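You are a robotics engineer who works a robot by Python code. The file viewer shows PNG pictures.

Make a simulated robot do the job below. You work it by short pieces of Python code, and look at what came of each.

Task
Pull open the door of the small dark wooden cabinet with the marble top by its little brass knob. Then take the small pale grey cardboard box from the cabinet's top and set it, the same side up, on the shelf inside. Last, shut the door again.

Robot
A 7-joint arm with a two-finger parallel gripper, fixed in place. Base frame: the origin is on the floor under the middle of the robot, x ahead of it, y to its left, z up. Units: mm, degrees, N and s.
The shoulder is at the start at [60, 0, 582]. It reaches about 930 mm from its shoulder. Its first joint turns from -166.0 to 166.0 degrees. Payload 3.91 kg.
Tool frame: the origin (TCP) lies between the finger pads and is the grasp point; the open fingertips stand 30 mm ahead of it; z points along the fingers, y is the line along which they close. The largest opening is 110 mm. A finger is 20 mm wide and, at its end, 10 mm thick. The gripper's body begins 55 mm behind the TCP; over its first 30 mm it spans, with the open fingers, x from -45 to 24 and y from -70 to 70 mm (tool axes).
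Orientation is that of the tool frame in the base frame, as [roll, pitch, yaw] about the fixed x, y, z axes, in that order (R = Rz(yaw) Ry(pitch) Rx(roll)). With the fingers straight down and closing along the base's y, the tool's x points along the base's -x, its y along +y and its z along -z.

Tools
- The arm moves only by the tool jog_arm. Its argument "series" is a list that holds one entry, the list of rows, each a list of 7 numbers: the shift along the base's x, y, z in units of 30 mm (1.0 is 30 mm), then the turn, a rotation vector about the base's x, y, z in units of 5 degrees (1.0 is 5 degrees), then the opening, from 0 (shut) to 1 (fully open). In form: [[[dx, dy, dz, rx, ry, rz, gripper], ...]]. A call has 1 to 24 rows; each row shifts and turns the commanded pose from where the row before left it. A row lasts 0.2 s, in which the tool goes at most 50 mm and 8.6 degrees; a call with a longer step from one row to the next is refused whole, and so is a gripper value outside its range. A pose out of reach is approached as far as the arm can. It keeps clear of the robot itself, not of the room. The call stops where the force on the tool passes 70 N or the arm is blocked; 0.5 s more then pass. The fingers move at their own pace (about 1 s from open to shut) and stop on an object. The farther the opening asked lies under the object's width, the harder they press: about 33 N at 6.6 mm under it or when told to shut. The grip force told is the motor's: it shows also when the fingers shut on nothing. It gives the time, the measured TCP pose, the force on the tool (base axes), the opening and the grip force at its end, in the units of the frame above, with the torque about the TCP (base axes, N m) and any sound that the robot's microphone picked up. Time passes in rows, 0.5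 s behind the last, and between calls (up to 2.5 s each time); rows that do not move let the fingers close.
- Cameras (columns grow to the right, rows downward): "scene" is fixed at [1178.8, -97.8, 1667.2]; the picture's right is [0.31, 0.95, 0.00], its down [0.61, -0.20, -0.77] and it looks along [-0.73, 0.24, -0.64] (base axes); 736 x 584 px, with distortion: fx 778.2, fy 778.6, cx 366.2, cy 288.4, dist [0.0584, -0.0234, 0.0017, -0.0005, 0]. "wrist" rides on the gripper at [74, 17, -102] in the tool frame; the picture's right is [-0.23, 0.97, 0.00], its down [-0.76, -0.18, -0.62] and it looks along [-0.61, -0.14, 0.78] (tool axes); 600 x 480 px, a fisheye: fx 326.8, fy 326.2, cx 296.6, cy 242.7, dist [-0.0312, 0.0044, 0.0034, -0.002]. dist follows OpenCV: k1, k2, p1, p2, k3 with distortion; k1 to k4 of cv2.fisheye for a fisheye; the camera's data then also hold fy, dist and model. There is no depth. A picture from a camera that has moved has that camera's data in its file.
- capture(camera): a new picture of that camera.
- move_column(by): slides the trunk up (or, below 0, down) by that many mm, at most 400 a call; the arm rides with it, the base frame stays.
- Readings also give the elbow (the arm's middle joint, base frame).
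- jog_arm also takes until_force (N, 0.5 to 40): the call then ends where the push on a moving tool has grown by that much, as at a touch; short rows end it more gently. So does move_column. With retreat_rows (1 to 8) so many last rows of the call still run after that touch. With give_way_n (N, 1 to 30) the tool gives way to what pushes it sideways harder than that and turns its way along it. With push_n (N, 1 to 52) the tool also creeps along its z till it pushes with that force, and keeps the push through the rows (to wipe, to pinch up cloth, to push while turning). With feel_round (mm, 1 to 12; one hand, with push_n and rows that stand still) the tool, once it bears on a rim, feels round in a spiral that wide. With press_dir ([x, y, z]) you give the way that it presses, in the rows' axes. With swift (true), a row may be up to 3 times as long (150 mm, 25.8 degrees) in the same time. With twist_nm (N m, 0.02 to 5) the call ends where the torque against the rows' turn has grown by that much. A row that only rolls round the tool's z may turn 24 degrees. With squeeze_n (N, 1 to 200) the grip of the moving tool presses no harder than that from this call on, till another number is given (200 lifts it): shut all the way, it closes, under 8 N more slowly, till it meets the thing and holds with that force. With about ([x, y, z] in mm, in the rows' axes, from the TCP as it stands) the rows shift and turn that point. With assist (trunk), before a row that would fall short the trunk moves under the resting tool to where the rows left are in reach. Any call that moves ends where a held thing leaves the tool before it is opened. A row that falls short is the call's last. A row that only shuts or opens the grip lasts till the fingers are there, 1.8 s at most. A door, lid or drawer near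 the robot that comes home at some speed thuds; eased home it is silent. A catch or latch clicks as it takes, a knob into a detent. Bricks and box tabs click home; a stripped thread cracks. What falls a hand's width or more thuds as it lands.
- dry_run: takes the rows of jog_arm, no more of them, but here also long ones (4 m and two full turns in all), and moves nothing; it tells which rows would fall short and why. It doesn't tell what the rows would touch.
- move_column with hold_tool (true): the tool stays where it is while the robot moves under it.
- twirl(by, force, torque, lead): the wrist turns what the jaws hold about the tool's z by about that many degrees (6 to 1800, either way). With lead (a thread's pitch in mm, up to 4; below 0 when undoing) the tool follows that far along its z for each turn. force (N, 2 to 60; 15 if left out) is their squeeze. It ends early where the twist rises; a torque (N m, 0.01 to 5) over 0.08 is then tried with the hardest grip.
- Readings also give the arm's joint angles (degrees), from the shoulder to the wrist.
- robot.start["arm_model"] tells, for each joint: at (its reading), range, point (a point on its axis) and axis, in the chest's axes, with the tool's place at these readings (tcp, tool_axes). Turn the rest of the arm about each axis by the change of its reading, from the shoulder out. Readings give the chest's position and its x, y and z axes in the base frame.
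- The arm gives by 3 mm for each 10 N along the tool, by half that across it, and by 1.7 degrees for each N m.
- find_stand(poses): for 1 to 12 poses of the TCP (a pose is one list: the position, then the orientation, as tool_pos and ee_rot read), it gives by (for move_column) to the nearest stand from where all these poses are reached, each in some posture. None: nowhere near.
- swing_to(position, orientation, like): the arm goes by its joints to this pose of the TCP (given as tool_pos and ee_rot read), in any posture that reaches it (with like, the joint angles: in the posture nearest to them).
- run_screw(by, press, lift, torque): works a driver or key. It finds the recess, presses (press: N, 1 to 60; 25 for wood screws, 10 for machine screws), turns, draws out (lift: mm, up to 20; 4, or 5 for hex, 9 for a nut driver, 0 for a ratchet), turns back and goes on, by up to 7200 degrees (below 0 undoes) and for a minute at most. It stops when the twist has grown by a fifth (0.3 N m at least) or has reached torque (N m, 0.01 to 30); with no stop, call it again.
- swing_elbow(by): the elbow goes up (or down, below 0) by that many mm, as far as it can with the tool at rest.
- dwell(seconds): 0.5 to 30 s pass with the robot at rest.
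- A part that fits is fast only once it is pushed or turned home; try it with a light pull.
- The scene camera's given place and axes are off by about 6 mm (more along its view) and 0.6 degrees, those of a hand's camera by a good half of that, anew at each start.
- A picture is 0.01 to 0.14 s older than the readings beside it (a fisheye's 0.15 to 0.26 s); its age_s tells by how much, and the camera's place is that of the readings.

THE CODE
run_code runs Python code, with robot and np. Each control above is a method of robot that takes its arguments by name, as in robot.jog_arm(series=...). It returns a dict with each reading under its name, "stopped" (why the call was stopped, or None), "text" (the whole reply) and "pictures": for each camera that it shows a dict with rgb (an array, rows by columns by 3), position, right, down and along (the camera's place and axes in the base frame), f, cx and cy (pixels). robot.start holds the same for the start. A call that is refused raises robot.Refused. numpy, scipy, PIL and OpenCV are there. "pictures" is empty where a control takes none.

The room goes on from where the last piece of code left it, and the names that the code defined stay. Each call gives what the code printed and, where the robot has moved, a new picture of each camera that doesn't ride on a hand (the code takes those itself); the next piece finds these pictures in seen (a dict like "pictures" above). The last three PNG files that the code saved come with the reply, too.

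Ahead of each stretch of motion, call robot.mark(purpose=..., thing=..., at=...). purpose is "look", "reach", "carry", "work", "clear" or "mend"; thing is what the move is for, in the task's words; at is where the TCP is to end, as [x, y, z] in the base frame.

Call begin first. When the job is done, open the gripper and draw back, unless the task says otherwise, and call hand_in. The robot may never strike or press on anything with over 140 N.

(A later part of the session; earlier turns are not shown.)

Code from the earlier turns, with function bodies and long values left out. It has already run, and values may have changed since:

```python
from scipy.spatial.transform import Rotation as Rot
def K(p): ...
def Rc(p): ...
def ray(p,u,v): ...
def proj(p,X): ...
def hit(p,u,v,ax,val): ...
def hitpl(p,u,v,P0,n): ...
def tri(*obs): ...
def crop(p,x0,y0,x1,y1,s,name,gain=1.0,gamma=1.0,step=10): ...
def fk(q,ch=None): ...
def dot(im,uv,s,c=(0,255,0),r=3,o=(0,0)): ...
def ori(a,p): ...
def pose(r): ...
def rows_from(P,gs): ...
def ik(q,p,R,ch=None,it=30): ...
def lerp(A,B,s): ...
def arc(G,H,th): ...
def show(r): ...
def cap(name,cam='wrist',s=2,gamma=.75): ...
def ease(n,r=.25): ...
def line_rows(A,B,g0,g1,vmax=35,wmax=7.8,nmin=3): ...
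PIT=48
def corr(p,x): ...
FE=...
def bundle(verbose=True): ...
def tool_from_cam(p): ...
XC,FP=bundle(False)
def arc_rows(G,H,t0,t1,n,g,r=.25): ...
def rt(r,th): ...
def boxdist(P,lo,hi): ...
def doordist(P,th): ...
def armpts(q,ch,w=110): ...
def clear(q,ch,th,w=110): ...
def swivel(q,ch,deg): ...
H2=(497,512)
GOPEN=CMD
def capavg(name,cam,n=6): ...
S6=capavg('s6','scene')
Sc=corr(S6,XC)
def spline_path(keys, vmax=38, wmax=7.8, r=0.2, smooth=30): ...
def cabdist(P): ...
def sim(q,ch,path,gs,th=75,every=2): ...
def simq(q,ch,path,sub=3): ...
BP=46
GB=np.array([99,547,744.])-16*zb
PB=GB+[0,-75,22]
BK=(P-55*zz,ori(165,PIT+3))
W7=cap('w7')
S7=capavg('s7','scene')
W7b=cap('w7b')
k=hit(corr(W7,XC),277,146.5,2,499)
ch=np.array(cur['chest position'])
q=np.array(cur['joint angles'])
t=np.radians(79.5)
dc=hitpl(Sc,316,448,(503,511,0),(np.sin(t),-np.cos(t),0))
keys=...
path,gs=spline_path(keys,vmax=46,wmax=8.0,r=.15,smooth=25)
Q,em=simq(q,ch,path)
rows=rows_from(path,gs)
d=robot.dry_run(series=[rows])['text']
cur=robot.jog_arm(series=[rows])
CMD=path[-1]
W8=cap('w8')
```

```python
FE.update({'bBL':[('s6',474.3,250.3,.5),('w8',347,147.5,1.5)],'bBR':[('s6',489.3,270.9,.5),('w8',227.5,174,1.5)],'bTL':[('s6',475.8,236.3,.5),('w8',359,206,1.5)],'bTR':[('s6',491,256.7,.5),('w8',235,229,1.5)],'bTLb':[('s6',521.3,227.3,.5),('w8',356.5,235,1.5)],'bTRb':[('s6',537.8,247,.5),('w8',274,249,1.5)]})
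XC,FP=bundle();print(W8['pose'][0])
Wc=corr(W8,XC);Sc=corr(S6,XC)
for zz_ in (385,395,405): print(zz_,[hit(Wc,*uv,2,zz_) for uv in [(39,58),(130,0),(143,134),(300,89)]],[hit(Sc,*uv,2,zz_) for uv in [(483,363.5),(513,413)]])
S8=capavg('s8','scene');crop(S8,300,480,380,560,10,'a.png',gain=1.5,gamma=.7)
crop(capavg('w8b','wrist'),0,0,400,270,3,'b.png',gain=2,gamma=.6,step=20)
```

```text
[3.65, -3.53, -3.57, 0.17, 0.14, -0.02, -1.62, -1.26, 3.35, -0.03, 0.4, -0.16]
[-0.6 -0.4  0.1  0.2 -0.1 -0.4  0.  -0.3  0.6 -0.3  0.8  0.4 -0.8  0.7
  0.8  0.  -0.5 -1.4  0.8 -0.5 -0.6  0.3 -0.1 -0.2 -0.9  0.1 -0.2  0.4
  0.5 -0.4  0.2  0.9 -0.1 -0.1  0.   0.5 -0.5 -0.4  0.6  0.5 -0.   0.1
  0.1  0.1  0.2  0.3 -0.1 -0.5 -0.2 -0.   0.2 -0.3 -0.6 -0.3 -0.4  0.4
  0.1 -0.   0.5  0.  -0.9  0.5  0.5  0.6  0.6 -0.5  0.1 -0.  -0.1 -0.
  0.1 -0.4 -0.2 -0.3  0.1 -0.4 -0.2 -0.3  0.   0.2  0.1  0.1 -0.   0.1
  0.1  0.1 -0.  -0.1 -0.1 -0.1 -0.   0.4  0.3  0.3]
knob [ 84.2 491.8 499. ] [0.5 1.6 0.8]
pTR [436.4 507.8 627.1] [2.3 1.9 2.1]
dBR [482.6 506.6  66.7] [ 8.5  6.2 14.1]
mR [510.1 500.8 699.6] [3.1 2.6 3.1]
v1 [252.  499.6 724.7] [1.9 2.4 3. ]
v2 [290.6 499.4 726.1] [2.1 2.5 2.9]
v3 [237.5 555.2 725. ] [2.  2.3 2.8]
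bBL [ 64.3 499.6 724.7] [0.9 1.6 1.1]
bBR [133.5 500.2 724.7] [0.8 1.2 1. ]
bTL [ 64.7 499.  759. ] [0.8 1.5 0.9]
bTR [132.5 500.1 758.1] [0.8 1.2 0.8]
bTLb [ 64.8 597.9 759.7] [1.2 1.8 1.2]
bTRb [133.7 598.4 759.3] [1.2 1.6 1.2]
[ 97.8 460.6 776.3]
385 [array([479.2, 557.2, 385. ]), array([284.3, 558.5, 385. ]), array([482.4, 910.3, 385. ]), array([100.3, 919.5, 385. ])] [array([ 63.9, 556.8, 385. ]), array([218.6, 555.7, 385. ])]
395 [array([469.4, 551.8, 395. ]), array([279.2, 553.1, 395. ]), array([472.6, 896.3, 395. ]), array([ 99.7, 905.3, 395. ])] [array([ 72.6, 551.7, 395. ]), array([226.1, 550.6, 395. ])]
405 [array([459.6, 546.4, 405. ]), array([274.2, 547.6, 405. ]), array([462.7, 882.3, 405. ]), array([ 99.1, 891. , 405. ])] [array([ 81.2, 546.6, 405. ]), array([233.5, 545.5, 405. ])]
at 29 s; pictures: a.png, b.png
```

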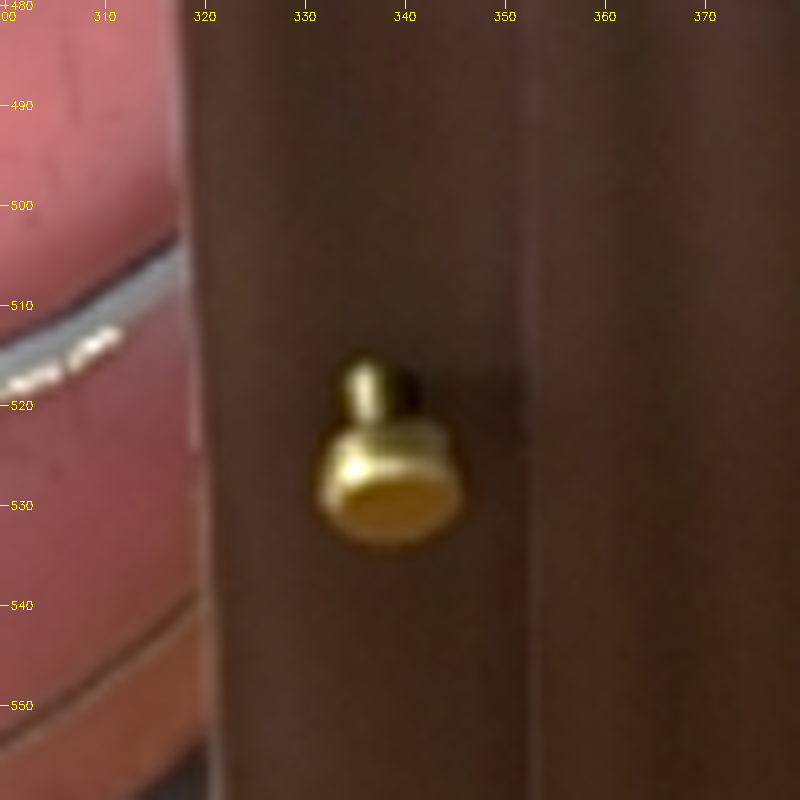

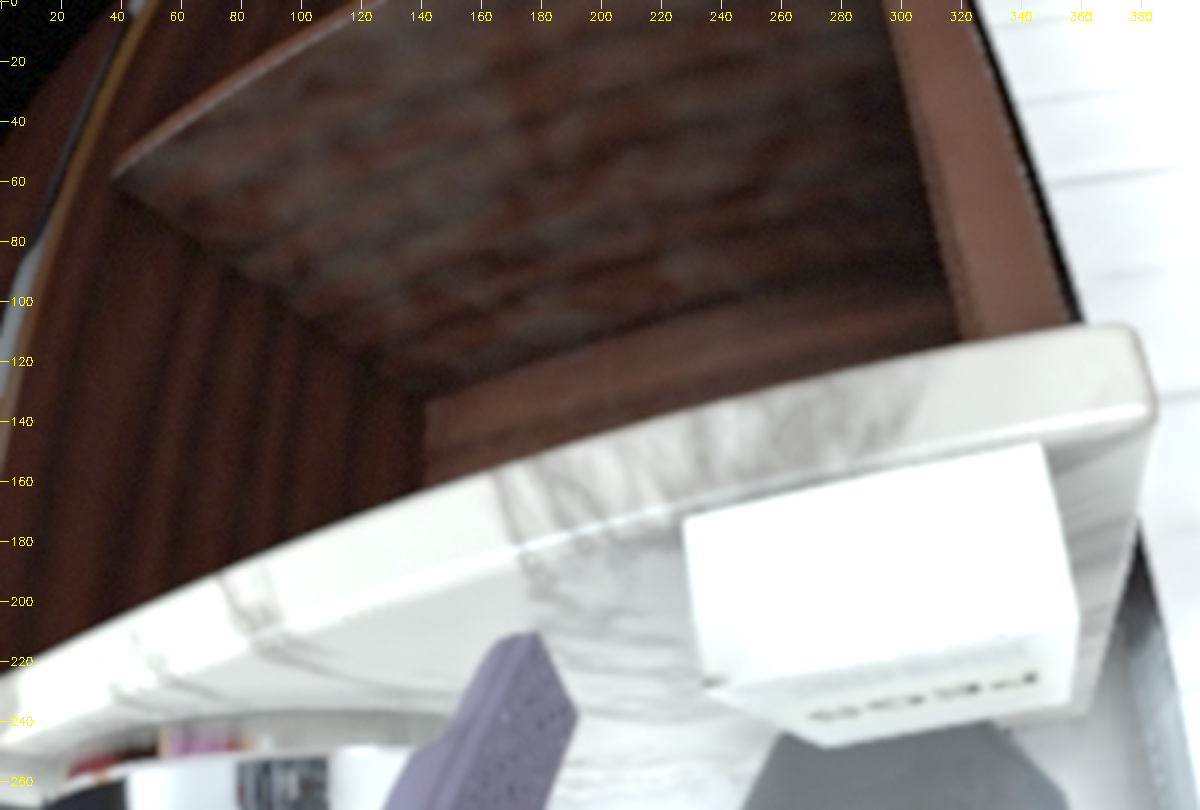

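```python
T=(CMD[0]+[1.2,76,-18.0],ori(90.3,BP))
cur=robot.jog_arm(series=[line_rows(CMD,T,1,.8,vmax=18)]);show(cur);CMD=T
W9=cap('w9');W9['pose']=tool_from_cam(W9);print(W9['pose'][0])
if not cur['stopped'] and np.linalg.norm(cur['ft_force'])<3 and abs(cur['tool_pos'][0]-99)<3:
    cur=robot.jog_arm(series=[[[0,0,0,0,0,0,0]]],squeeze_n=18);show(cur)
    W10=cap('w10');W10['pose']=tool_from_cam(W10);print(W10['pose'][0])
```

```text
clock: 31.0
tool_pos: [100.4, 537.3, 758.3]
ee_rot: [-179.9, 43.9, -89.5]
ft_force: [-0.5, 0.6, 0.5]
moment: [-0.02, 0.02, 0.0]
width: 87.0
grasp_force: 0.0
joint angles: [-83.6, 2.9, 0.4, 79.6, 5.5, 53.8, -8.0]
elbow: [65.3, 56.5, 823.8]
joints allow a turn about the tool's z of: [180.0, -160.0]
trunk travel left (down, up): [-8.0, 182.0]
chest position: [0.1, 0.1, 452.6]
chest axes: [[1.0, 0.0, 0.0002], [0.0, 1.0, -0.0029], [-0.0002, 0.0029, 1.0]]
[100.6 537.  759.4]
clock: 32.3
tool_pos: [101.2, 537.1, 759.3]
ee_rot: [179.8, 44.2, -89.8]
ft_force: [0.2, 0.4, 0.2]
mean force: [-0.03, 0.19, 0.03]
moment: [-0.05, -0.05, 0.03]
width: 69.5
grasp_force: 15.6
joint angles: [-83.4, 2.6, 0.4, 80.1, 5.9, 53.4, -8.1]
elbow: [66.1, 53.1, 826.9]
joints allow a turn about the tool's z of: [180.0, -160.0]
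trunk travel left (down, up): [-8.0, 182.0]
chest position: [0.1, 0.1, 452.6]
chest axes: [[1.0, 0.0, 0.0003], [0.0, 1.0, -0.003], [-0.0003, 0.003, 1.0]]
[ 99.8 535.8 759.9]
at 32 s; pictures: scene, w9.png, w10.png
```

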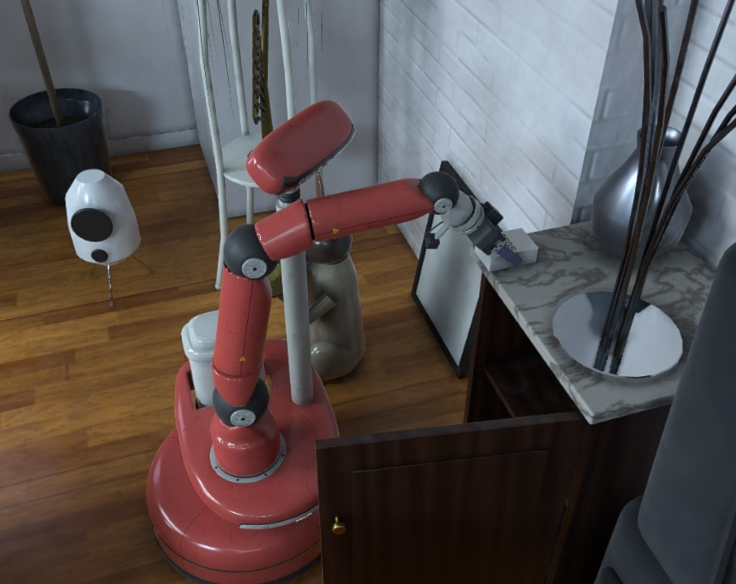

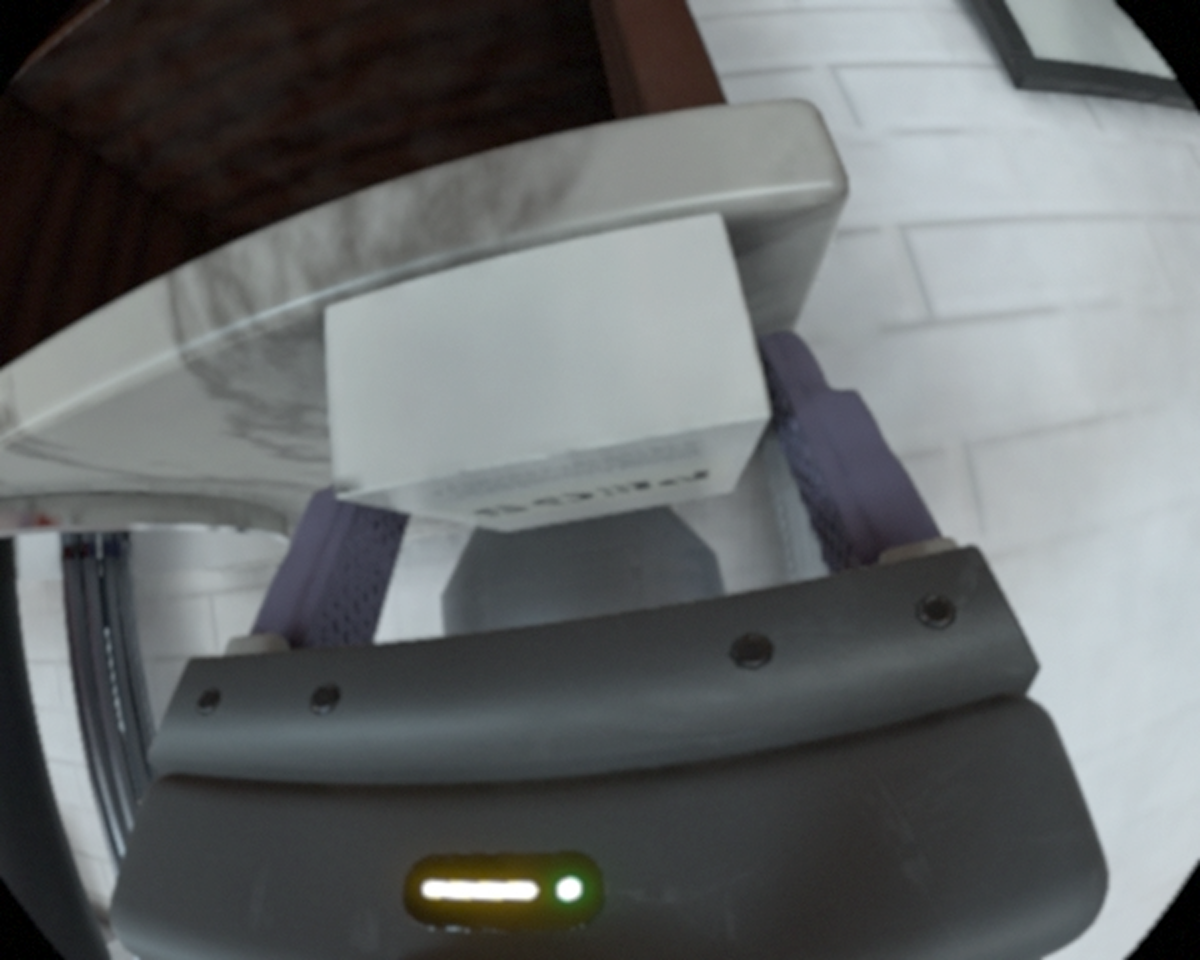

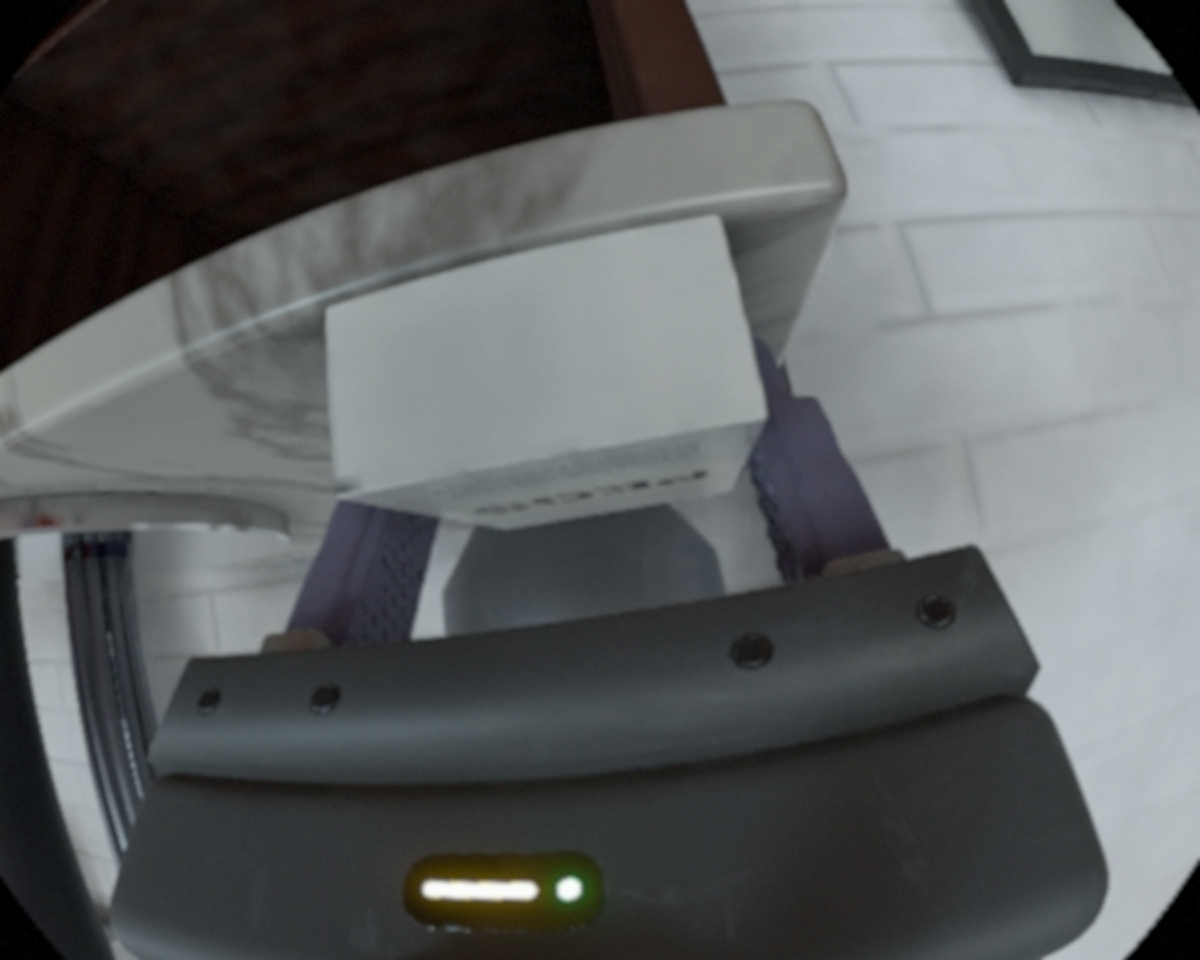

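```python
SHZ=392
Pg,Rg=(np.array([100.4,536.8,759.2]),ori(90.3,BP))
BOXT=Rg.inv().apply(np.array([(x,y,z) for x in(65,135) for y in(499,549,599) for z in(724.7,759.3)])-Pg)
ch=np.array(cur['chest position']);q=np.array(cur['joint angles'])
keys=[(*CMD[0],90.3,BP,0),(*(CMD[0]+[0,-6,28]),90,BP,0),(115,392,778,83,BP,0),(140,400,620,79,BP,0),(160,480,480,79,BP,0),(190,628,452,79,BP,0),(190,630,436,79,BP,0)]
path,gs=spline_path(keys,vmax=34,r=.15,smooth=16);print(len(gs));q1=sim(q,ch,path,gs+.63,th=79.5)
print([int(cabdist(p+R.apply(BOXT)).min()) for p,R in path])
rows=rows_from(path,gs);print(robot.dry_run(series=[rows])['text'])
```

```text
22
0 [100. 535. 764.] [-84.   3.   0.  78.   5.  55.  -7.] dq 1 e 0.0 elb [ 66.  58. 824.] door upper 279 cab fing 9
2 [103. 505. 785.] [-83.  -0.   0.  79.   4.  58.  -6.] dq 3 e 0.0 elb [ 64.  34. 828.] door upper 283 cab fing 30
4 [110. 438. 781.] [-83. -11.  -0.  90.   2.  57.  -3.] dq 5 e 0.0 elb [ 56. -34. 828.] door upper 290 cab fing 49
6 [120. 394. 748.] [-81. -18.  -0. 102.   1.  52.  -1.] dq 6 e 0.0 elb [ 48. -83. 820.] door body 272 cab fing 70
8 [130. 397. 681.] [-81. -19.  -1. 114.   0.  41.  -1.] dq 5 e 0.0 elb [ 46. -86. 819.] door body 255 cab fing 67
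10 [141. 405. 615.] [-80. -17.  -1. 123.  -0.  30.  -0.] dq 5 e 0.0 elb [ 48. -71. 822.] door body 247 cab fing 86
12 [149. 436. 556.] [-80.  -9.  -2. 126.   1.  19.  -1.] dq 5 e 0.0 elb [ 58. -21. 829.] door body 245 cab fing 62
14 [158. 470. 498.] [-81.   1.  -3. 127.   5.   8.  -6.] dq 4 e 0.0 elb [ 68.  40. 827.] door body 243 cab fing 48
16 [170. 528. 471.] [-79.  11.  -1. 119.   9.   6. -10.] dq 5 e 0.0 elb [ 81. 107. 813.] door body 241 cab body 24
18 [183. 593. 459.] [-80.  21.  -2. 107.   9.   8.  -9.] dq 6 e 0.0 elb [ 92. 165. 789.] door body 240 cab body 24
20 [190. 628. 440.] [-80.  27.  -2. 101.   9.   8.  -9.] dq 2 e 0.0 elb [ 98. 198. 769.] door body 240 cab fing 19
21 [190. 630. 436.] [-79.  28.  -2. 101.   9.   8.  -9.] dq 0 e 0.0 elb [ 99. 202. 767.] door body 240 cab fing 15
[0, 3, 17, 24, 22, 20, 31, 37, 35, 33, 45, 68, 62, 58, 59, 63, 51, 44, 38, 32, 24, 13, 9]
every row is in reach
at 32 s; pictures: scene
```

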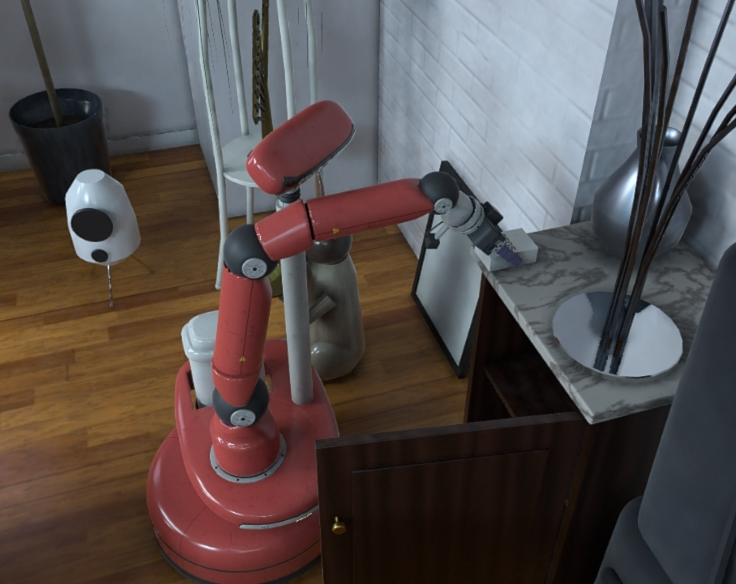

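```python
keys=[(*CMD[0],90.3,BP,0),(*(CMD[0]+[0,-6,28]),90,BP,0),(117,390,780,83,BP,0),(146,400,620,78,BP,0),(170,480,485,77,BP,0),(204,628,456,77,BP,0),(204,630,439,77,BP,0)]
path,gs=spline_path(keys,vmax=33,r=.17,smooth=16);rows=rows_from(path,gs);d=robot.dry_run(series=[rows])['text'];print(len(rows),d,simq(q,ch,path)[0][-1]);assert 'every row' in d
robot.mark(purpose='carry',thing='small pale grey cardboard box, to the shelf inside the cabinet',at=[204,630,424])
cur=robot.jog_arm(series=[rows]);show(cur);CMD=path[-1]
W11=cap('w11');W11['pose']=tool_from_cam(W11)
S11=capavg('s11','scene');crop(S11,440,300,600,440,7,'a.png',gain=2,gamma=.6)
```

```text
24 every row is in reach [-77.6  27.7  -0.6  99.7   0.8   8.5  -0.5]
clock: 37.4
tool_pos: [204.0, 629.3, 437.4]
ee_rot: [-179.7, 43.7, -102.6]
ft_force: [-0.3, -0.4, -0.6]
moment: [0.0, 0.01, 0.01]
width: 69.5
grasp_force: 15.5
joint angles: [-77.0, 27.1, -0.1, 100.6, 1.3, 8.3, -1.6]
elbow: [108.2, 199.4, 769.6]
joints allow a turn about the tool's z of: [220.0, -230.0]
trunk travel left (down, up): [-8.0, 182.0]
chest position: [0.7, 2.4, 451.6]
chest axes: [[1.0, 0.0, -0.0003], [0.0, 1.0, -0.0042], [0.0003, 0.0042, 1.0]]
at 37 s; pictures: scene, w11.png, a.png
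```

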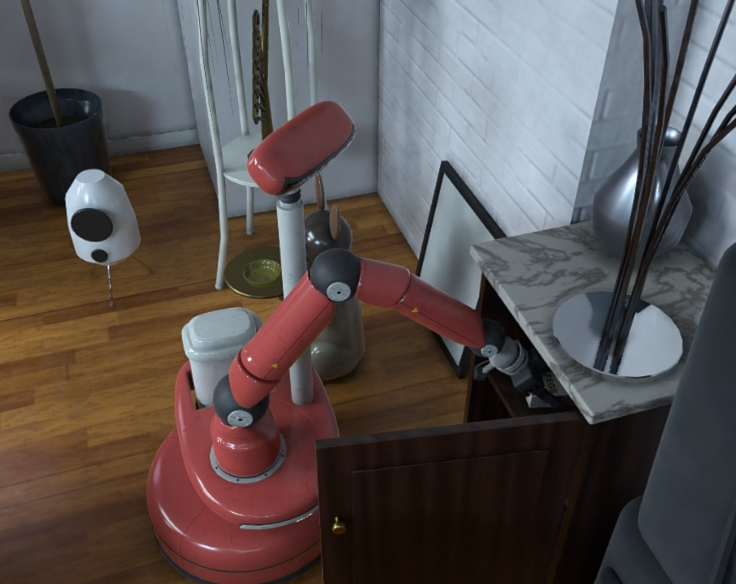

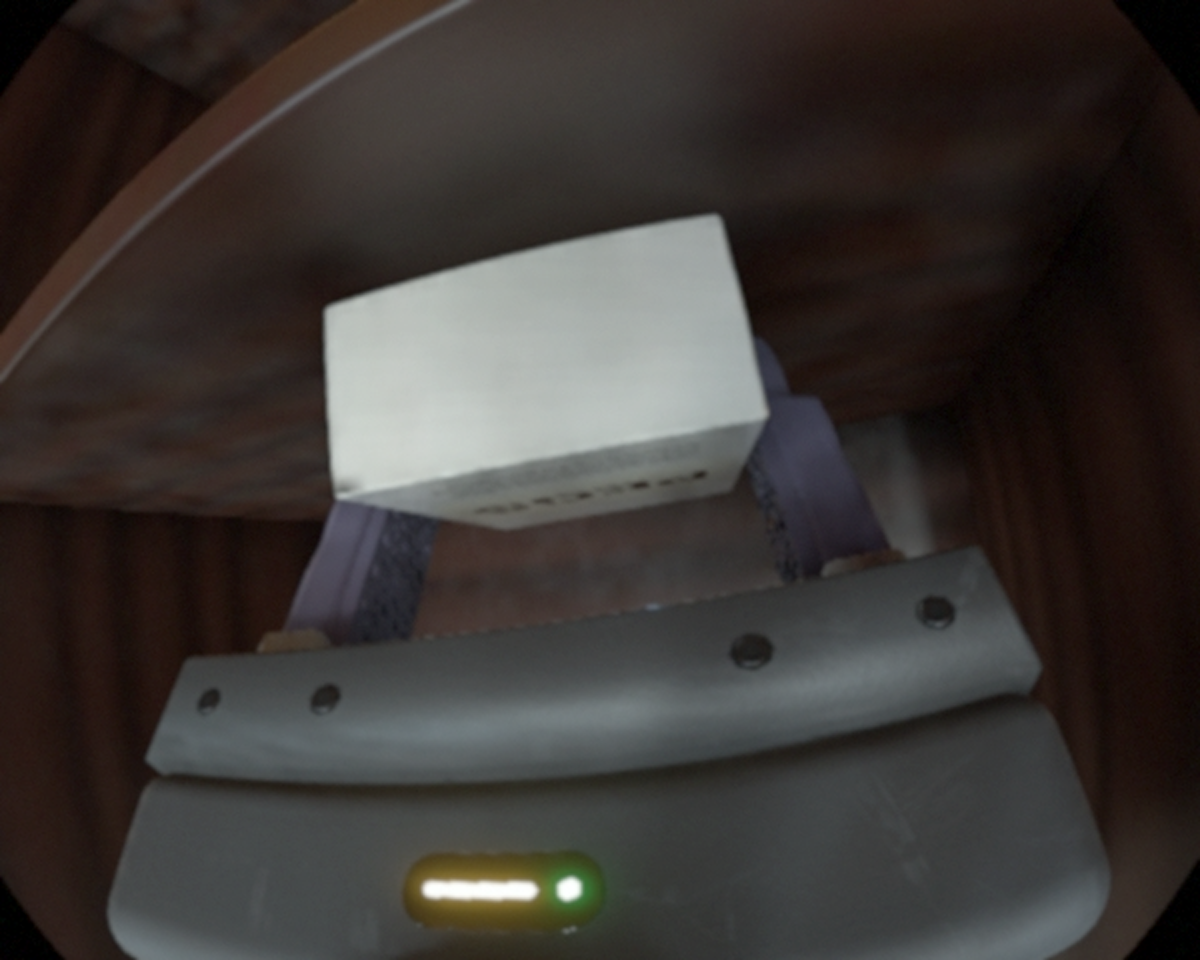

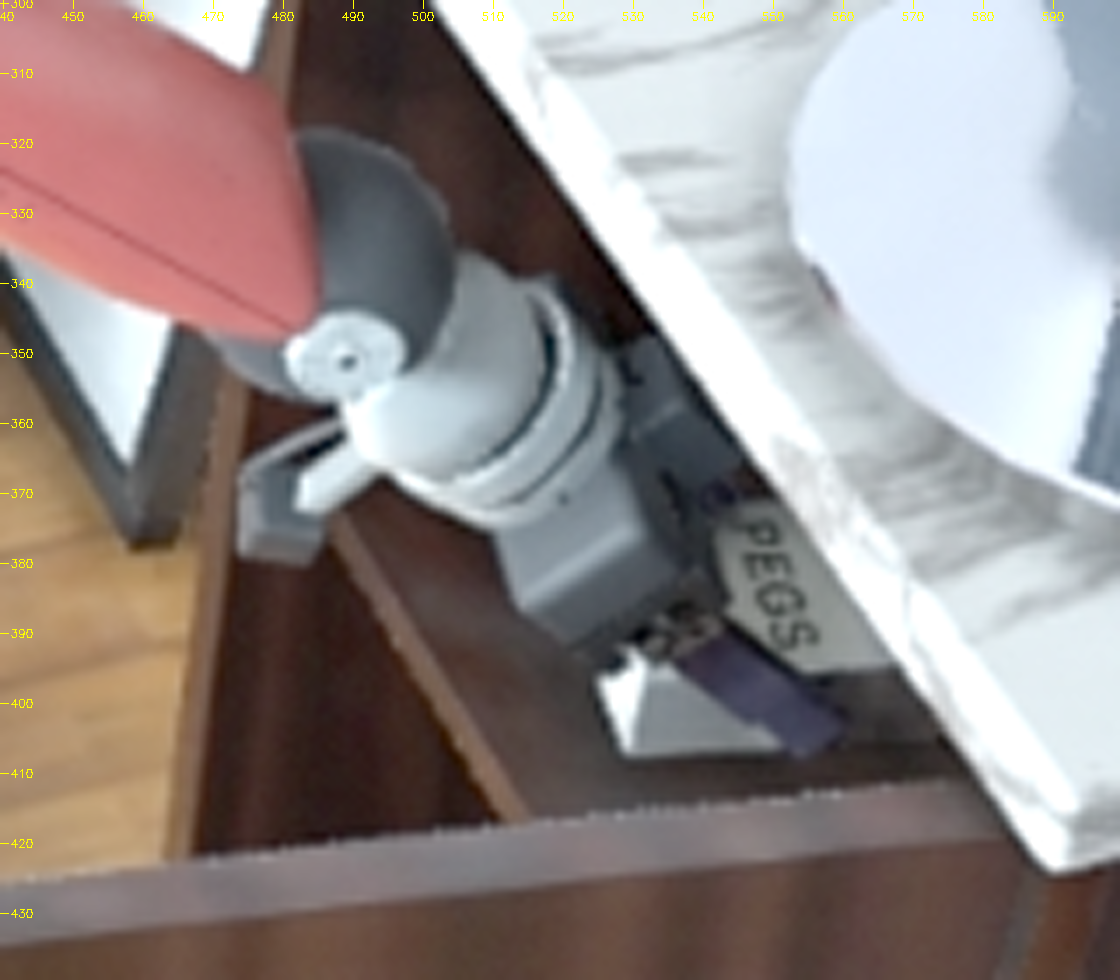

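```python
Wc=corr(W11,XC)
for zz_ in (385,390,395): print(zz_,[hit(Wc,*uv,2,zz_) for uv in [(232,2),(130,62),(2,188)]],hit(Sc,513,413,2,zz_))
cur=robot.jog_arm(series=[[[0,0,-d/30,0,0,0,0] for d in (3,3,2.5,2,2,2,2,2,2,2,2)]],until_force=3);show(cur)
W12=cap('w12');W12['pose']=tool_from_cam(W12);print(W12['pose'][0])
```

```text
385 [array([181.6, 558.8, 385. ]), array([218.4, 558. , 385. ]), array([341.9, 558.5, 385. ])] [218.6 555.7 385. ]
390 [array([179.8, 555.4, 390. ]), array([214.1, 554.7, 390. ]), array([329.2, 555.1, 390. ])] [222.3 553.2 390. ]
395 [array([178., 552., 395.]), array([209.8, 551.4, 395. ]), array([316.4, 551.7, 395. ])] [226.1 550.6 395. ]
clock: 39.1
tool_pos: [205.4, 629.2, 428.4]
ee_rot: [-179.6, 44.0, -102.5]
ft_force: [0.8, 0.1, -0.2]
moment: [0.04, -0.06, -0.02]
width: 69.5
grasp_force: 16.3
joint angles: [-77.0, 27.8, 0.0, 101.2, 1.2, 6.7, -1.6]
elbow: [109.0, 202.8, 767.0]
joints allow a turn about the tool's z of: [230.0, -240.0]
trunk travel left (down, up): [-8.0, 182.0]
chest position: [0.6, 2.3, 451.6]
chest axes: [[1.0, 0.0, -0.0003], [0.0, 1.0, -0.0041], [0.0003, 0.0041, 1.0]]
stopped in row 6: the force on the tool changed by as much as was asked; the commanded pose now lies on the row's line, as far along as the tool got
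[205.4 628.2 430. ]
at 39 s; pictures: scene, w12.png
```

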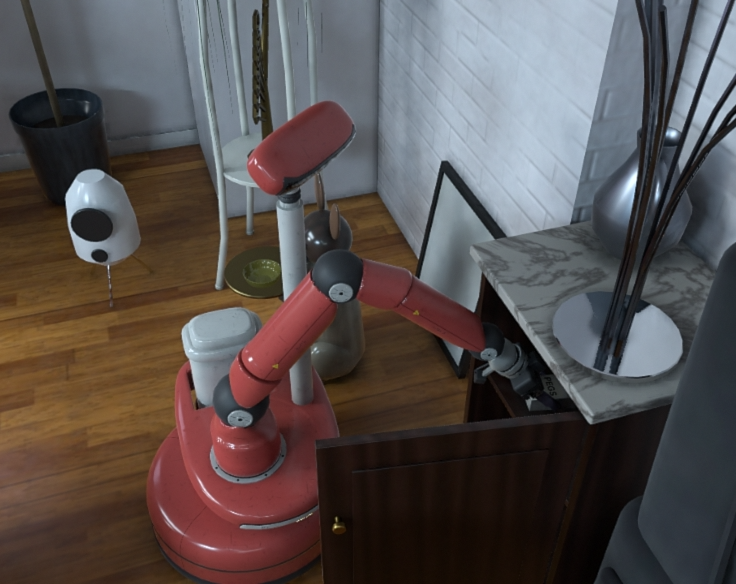

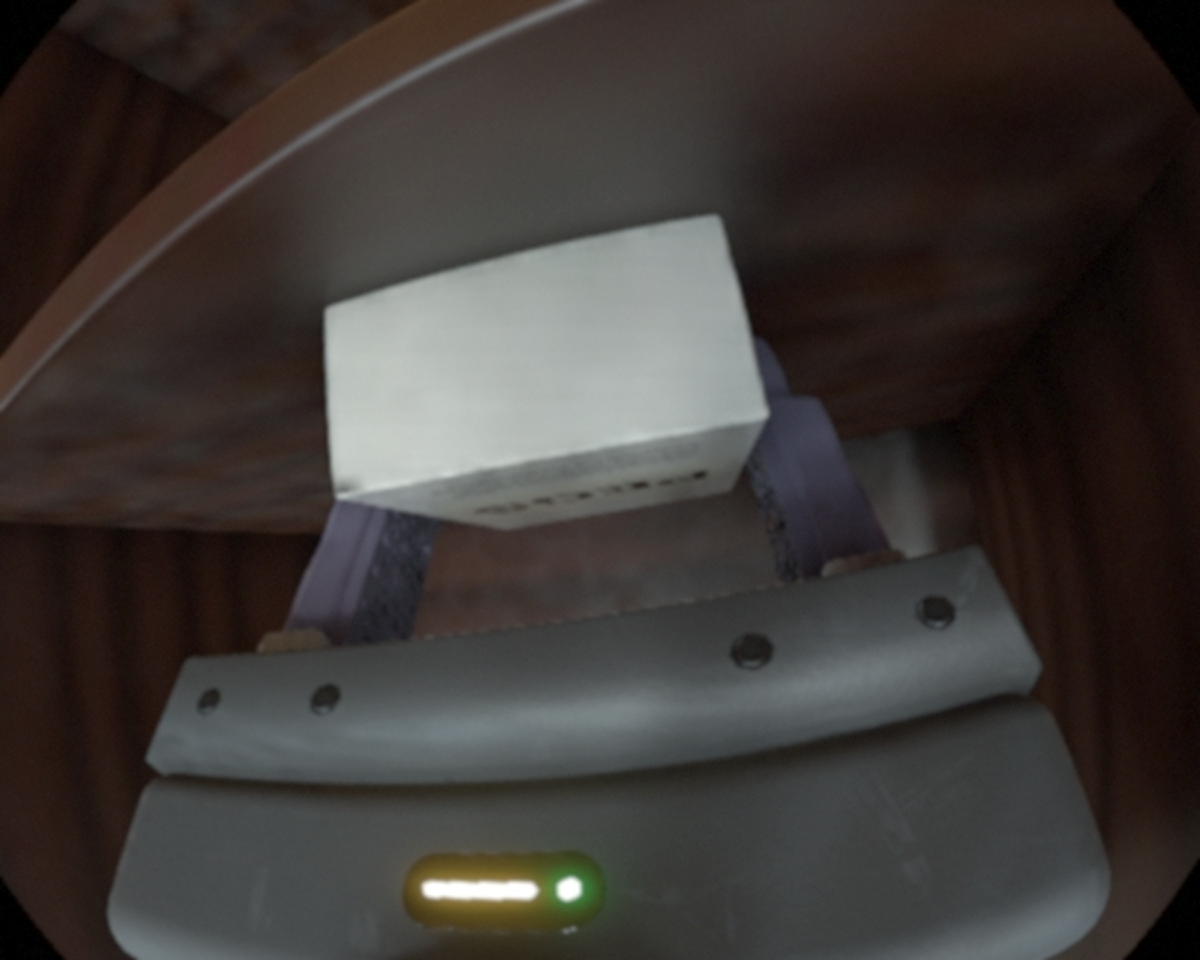

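```python
SHZ=394
print('knob by scene',hit(Sc,338.5,527.7,2,499),'by wrist',hit(corr(W7,XC),277,146.5,2,499))
ch=np.array(cur['chest position']);q=np.array(cur['joint angles'])
CMD=(np.array([204,630,429.8]),ori(77,BP))
G80=arc(GOPEN,H2,4.5);z80=G80[1].apply([0,0,1]);print(G80[0])
OUT=np.array([176,500,505.])
keysA=[(*CMD[0],77,BP,.85),(*(CMD[0]+[-10,-43,36]),77,BP,.85),(*OUT,77,BP,.85)]
pathA,gsA=spline_path(keysA,vmax=32,r=.3,smooth=12);qA=sim(q,ch,pathA,gsA,th=79.5)
PG80=G80[0]-30*z80+[0,0,12]
for a2,x2,y2 in [(90,300,250),(82,300,250),(98,300,250)]:
    keysB=[(*OUT,77,BP,.85),(170,410,600,77,BP,.75),(215,335,735,82,BP,.6),(x2,y2,790,a2,BP+2,.5),(487,70,785,105,58,.5),(517,65,665,128,62,.5),(497,84,590,153,56,.5),(*PG80,167,50,.5)]
    pathB,gsB=spline_path(keysB,vmax=46,wmax=8,r=.12,smooth=25);print(len(gsB));qB=sim(qA,ch,pathB,gsB,th=79.5)
    print(simq(qB,ch,[pathB[-1],G80]))
```

```text
knob by scene [442.7 100.3 499. ] by wrist [441.7 100.9 499. ]
[456.5  99.9 513.7]
0 [203. 624. 435.] [-78.  27.  -1. 102.   1.   7.  -1.] dq 0 e 0.0 elb [104. 200. 768.] door body 229 cab fing 11
2 [193. 583. 467.] [-78.  19.  -1. 109.   1.   9.  -1.] dq 4 e 0.0 elb [ 94. 154. 794.] door body 229 cab body 34
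4 [182. 527. 493.] [-78.   9.  -1. 117.   1.   9.  -1.] dq 4 e 0.0 elb [ 81.  96. 815.] door body 230 cab body 35
6 [176. 500. 505.] [-78.   4.  -1. 121.   1.  11.  -1.] dq 1 e 0.0 elb [ 75.  66. 822.] door body 231 cab body 40
26
0 [176. 495. 510.] [-78.   3.  -1. 121.   1.  11.  -1.] dq 1 e 0.0 elb [ 74.  59. 823.] door body 230 cab body 43
2 [173. 455. 552.] [-78.  -5.  -2. 123.   2.  18.  -3.] dq 5 e 0.0 elb [ 62.   3. 828.] door body 226 cab fing 60
4 [178. 398. 622.] [-78. -17.  -5. 122.   4.  31.  -8.] dq 7 e 0.0 elb [ 49. -70. 821.] door body 210 cab fing 95
6 [203. 356. 697.] [-80. -22. -13. 113.   7.  46. -17.] dq 7 e 0.0 elb [  50. -106.  813.] door body 177 cab fing 106
8 [246. 304. 755.] [-83. -24. -23. 102.  10.  61. -29.] dq 7 e 0.0 elb [  60. -121.  808.] door body 143 cab fing 163
10 [306. 245. 787.] [-88. -23. -39.  91.  14.  75. -43.] dq 8 e 0.0 elb [  79. -119.  808.] door fing 108 cab fing 230
12 [371. 182. 788.] [-96. -19. -61.  81.  17.  89. -59.] dq 12 e 0.0 elb [ 105. -100.  812.] door fing 61 cab fing 289
14 [436. 119. 786.] [-121.  -22.  -90.   67.   11.  101.  -69.] dq 14 e 0.0 elb [165. -99. 799.] door fing 58 cab fing 348
16 [493.  70. 756.] [-137.  -33.  -99.   56.   -2.  110.  -77.] dq 6 e 0.0 elb [ 238. -113.  764.] door fing 40 cab fing 392
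18 [513.  66. 677.] [-139.  -39.  -99.   64.  -10.  108.  -92.] dq 7 e 0.0 elb [ 264. -129.  740.] door fing 44 cab fing 390
20 [506.  75. 625.] [-140.  -44.  -97.   70.  -14.  109. -103.] dq 4 e 0.0 elb [ 286. -140.  718.] door fing 40 cab body 373
22 [491.  87. 579.] [-142.  -49.  -96.   75.  -16.  111. -112.] dq 4 e 0.0 elb [ 311. -144.  693.] door fing 30 cab body 352
24 [478.  95. 551.] [-144.  -53.  -96.   79.  -18.  112. -117.] dq 1 e 0.0 elb [ 327. -143.  675.] door fing 20 cab body 343
25 [476.  96. 548.] [-145.  -53.  -96.   79.  -18.  113. -117.] dq 0 e 0.0 elb [ 329. -143.  673.] door fing 18 cab body 343
(array([[-144.8,  -53.2,  -96.3,   79.1,  -17.8,  112.8, -117. ],
       [-143.1,  -54.9,  -96.5,   86.4,  -18.2,  108.9, -117.9]]), np.float64(7.484564887530484e-07))
26
0 [176. 495. 510.] [-78.   3.  -1. 121.   1.  11.  -1.] dq 1 e 0.0 elb [ 74.  59. 823.] door body 230 cab body 43
2 [173. 455. 552.] [-78.  -5.  -2. 123.   2.  18.  -3.] dq 5 e 0.0 elb [ 62.   3. 828.] door body 226 cab fing 60
4 [178. 398. 622.] [-78. -17.  -5. 122.   4.  31.  -8.] dq 7 e 0.0 elb [ 49. -70. 821.] door body 210 cab fing 95
6 [203. 356. 698.] [-80. -22. -13. 113.   7.  46. -17.] dq 7 e 0.0 elb [  50. -106.  813.] door body 177 cab fing 107
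8 [246. 304. 755.] [-81. -24. -21. 103.   8.  60. -25.] dq 6 e 0.0 elb [  55. -122.  808.] door body 145 cab fing 161
10 [306. 244. 787.] [-83. -24. -34.  93.  10.  72. -36.] dq 7 e 0.0 elb [  67. -122.  808.] door fing 106 cab fing 226
12 [371. 181. 788.] [-92. -20. -57.  83.  15.  86. -55.] dq 12 e 0.0 elb [  96. -104.  811.] door fing 60 cab fing 293
14 [437. 119. 786.] [-119.  -21.  -89.   68.   12.  100.  -68.] dq 16 e 0.0 elb [160. -98. 801.] door fing 58 cab fing 350
16 [493.  70. 756.] [-137.  -33.  -99.   56.   -2.  110.  -77.] dq 6 e 0.0 elb [ 238. -113.  764.] door fing 40 cab fing 392
18 [512.  66. 678.] [-139.  -39.  -99.   64.  -10.  108.  -92.] dq 7 e 0.0 elb [ 265. -130.  740.] door fing 44 cab fing 390
20 [506.  75. 625.] [-140.  -44.  -97.   70.  -14.  109. -103.] dq 4 e 0.0 elb [ 287. -141.  717.] door fing 40 cab body 373
22 [491.  87. 579.] [-142.  -49.  -96.   75.  -16.  111. -112.] dq 4 e 0.0 elb [ 311. -144.  692.] door fing 30 cab body 352
24 [478.  95. 551.] [-144.  -53.  -96.   79.  -18.  113. -116.] dq 1 e 0.0 elb [ 327. -143.  675.] door fing 20 cab body 344
25 [476.  96. 548.] [-145.  -53.  -96.   79.  -18.  113. -117.] dq 0 e 0.0 elb [ 329. -143.  672.] door fing 18 cab body 343
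(array([[-144.7,  -53.3,  -96.2,   79.1,  -17.9,  112.8, -116.9],
       [-143.1,  -55.1,  -96.3,   86.4,  -18.3,  108.9, -117.7]]), np.float64(7.470439318463125e-07))
26
0 [176. 495. 510.] [-78.   3.  -1. 121.   1.  11.  -1.] dq 1 e 0.0 elb [ 74.  59. 823.] door body 230 cab body 43
2 [173. 455. 552.] [-78.  -5.  -2. 123.   2.  18.  -3.] dq 5 e 0.0 elb [ 62.   3. 828.] door body 226 cab fing 60
4 [178. 399. 622.] [-78. -17.  -5. 122.   4.  31.  -8.] dq 7 e 0.0 elb [ 49. -70. 821.] door body 210 cab fing 95
6 [203. 356. 697.] [-80. -22. -13. 113.   7.  46. -17.] dq 7 e 0.0 elb [  50. -106.  813.] door body 177 cab fing 106
8 [246. 304. 755.] [-85. -24. -25. 102.  11.  62. -32.] dq 9 e 0.0 elb [  65. -121.  808.] door body 141 cab fing 164
10 [305. 245. 787.] [-92. -22. -44.  89.  17.  79. -50.] dq 9 e 0.0 elb [  91. -112.  809.] door fing 110 cab fing 225
12 [370. 182. 788.] [-100.  -18.  -66.   80.   18.   92.  -64.] dq 11 e 0.0 elb [113. -94. 812.] door fing 61 cab fing 286
14 [435. 120. 786.] [-123.  -22.  -91.   67.   11.  102.  -70.] dq 11 e 0.0 elb [170. -99. 798.] door fing 58 cab fing 347
16 [493.  70. 756.] [-137.  -32. -100.   56.   -2.  110.  -78.] dq 6 e 0.0 elb [ 237. -112.  764.] door fing 40 cab fing 392
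18 [513.  66. 677.] [-139.  -38.  -99.   64.  -10.  108.  -93.] dq 7 e 0.0 elb [ 264. -128.  741.] door fing 44 cab fing 390
20 [506.  75. 625.] [-140.  -44.  -98.   70.  -13.  109. -103.] dq 4 e 0.0 elb [ 286. -139.  719.] door fing 40 cab body 373
22 [491.  87. 579.] [-142.  -49.  -97.   75.  -16.  111. -112.] dq 4 e 0.0 elb [ 310. -143.  694.] door fing 30 cab body 352
24 [478.  95. 551.] [-145.  -52.  -97.   79.  -17.  112. -117.] dq 1 e 0.0 elb [ 326. -142.  677.] door fing 20 cab body 343
25 [476.  96. 548.] [-145.  -53.  -97.   79.  -18.  113. -117.] dq 0 e 0.0 elb [ 328. -142.  674.] door fing 18 cab body 343
(array([[-144.8,  -52.8,  -96.8,   79.1,  -17.5,  112.7, -117.4],
       [-143.2,  -54.6,  -96.9,   86.4,  -18. ,  108.8, -118.2]]), np.float64(7.518800247284942e-07))
at 39 s; pictures: none, as the robot has not moved
```

```python
robot.mark(purpose='clear',thing='small pale grey cardboard box',at=OUT.tolist())
cur=robot.jog_arm(series=[[[0,0,0,0,0,0,.85]]+rows_from(pathA,gsA)]);show(cur);CMD=pathA[-1]
W13=cap('w13');W13['pose']=tool_from_cam(W13);print(W13['pose'][0])
S13=capavg('s13','scene');crop(S13,440,300,600,440,7,'a.png',gain=2,gamma=.6)
```

```text
clock: 41.4
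tool_pos: [176.7, 498.8, 503.7]
ee_rot: [179.9, 44.1, -103.2]
ft_force: [-0.3, -0.1, -0.4]
moment: [-0.03, 0.01, -0.01]
width: 93.6
grasp_force: 0.2
joint angles: [-76.7, 4.2, 0.1, 121.4, 1.2, 10.1, -1.2]
elbow: [74.8, 63.7, 819.9]
joints allow a turn about the tool's z of: [220.0, -240.0]
trunk travel left (down, up): [-8.0, 182.0]
chest position: [-0.5, 1.5, 449.8]
chest axes: [[1.0, 0.0, 0.0], [0.0, 1.0, -0.0029], [0.0, 0.0029, 1.0]]
[175.5 499.3 504. ]
at 41 s; pictures: scene, w13.png, a.png
```

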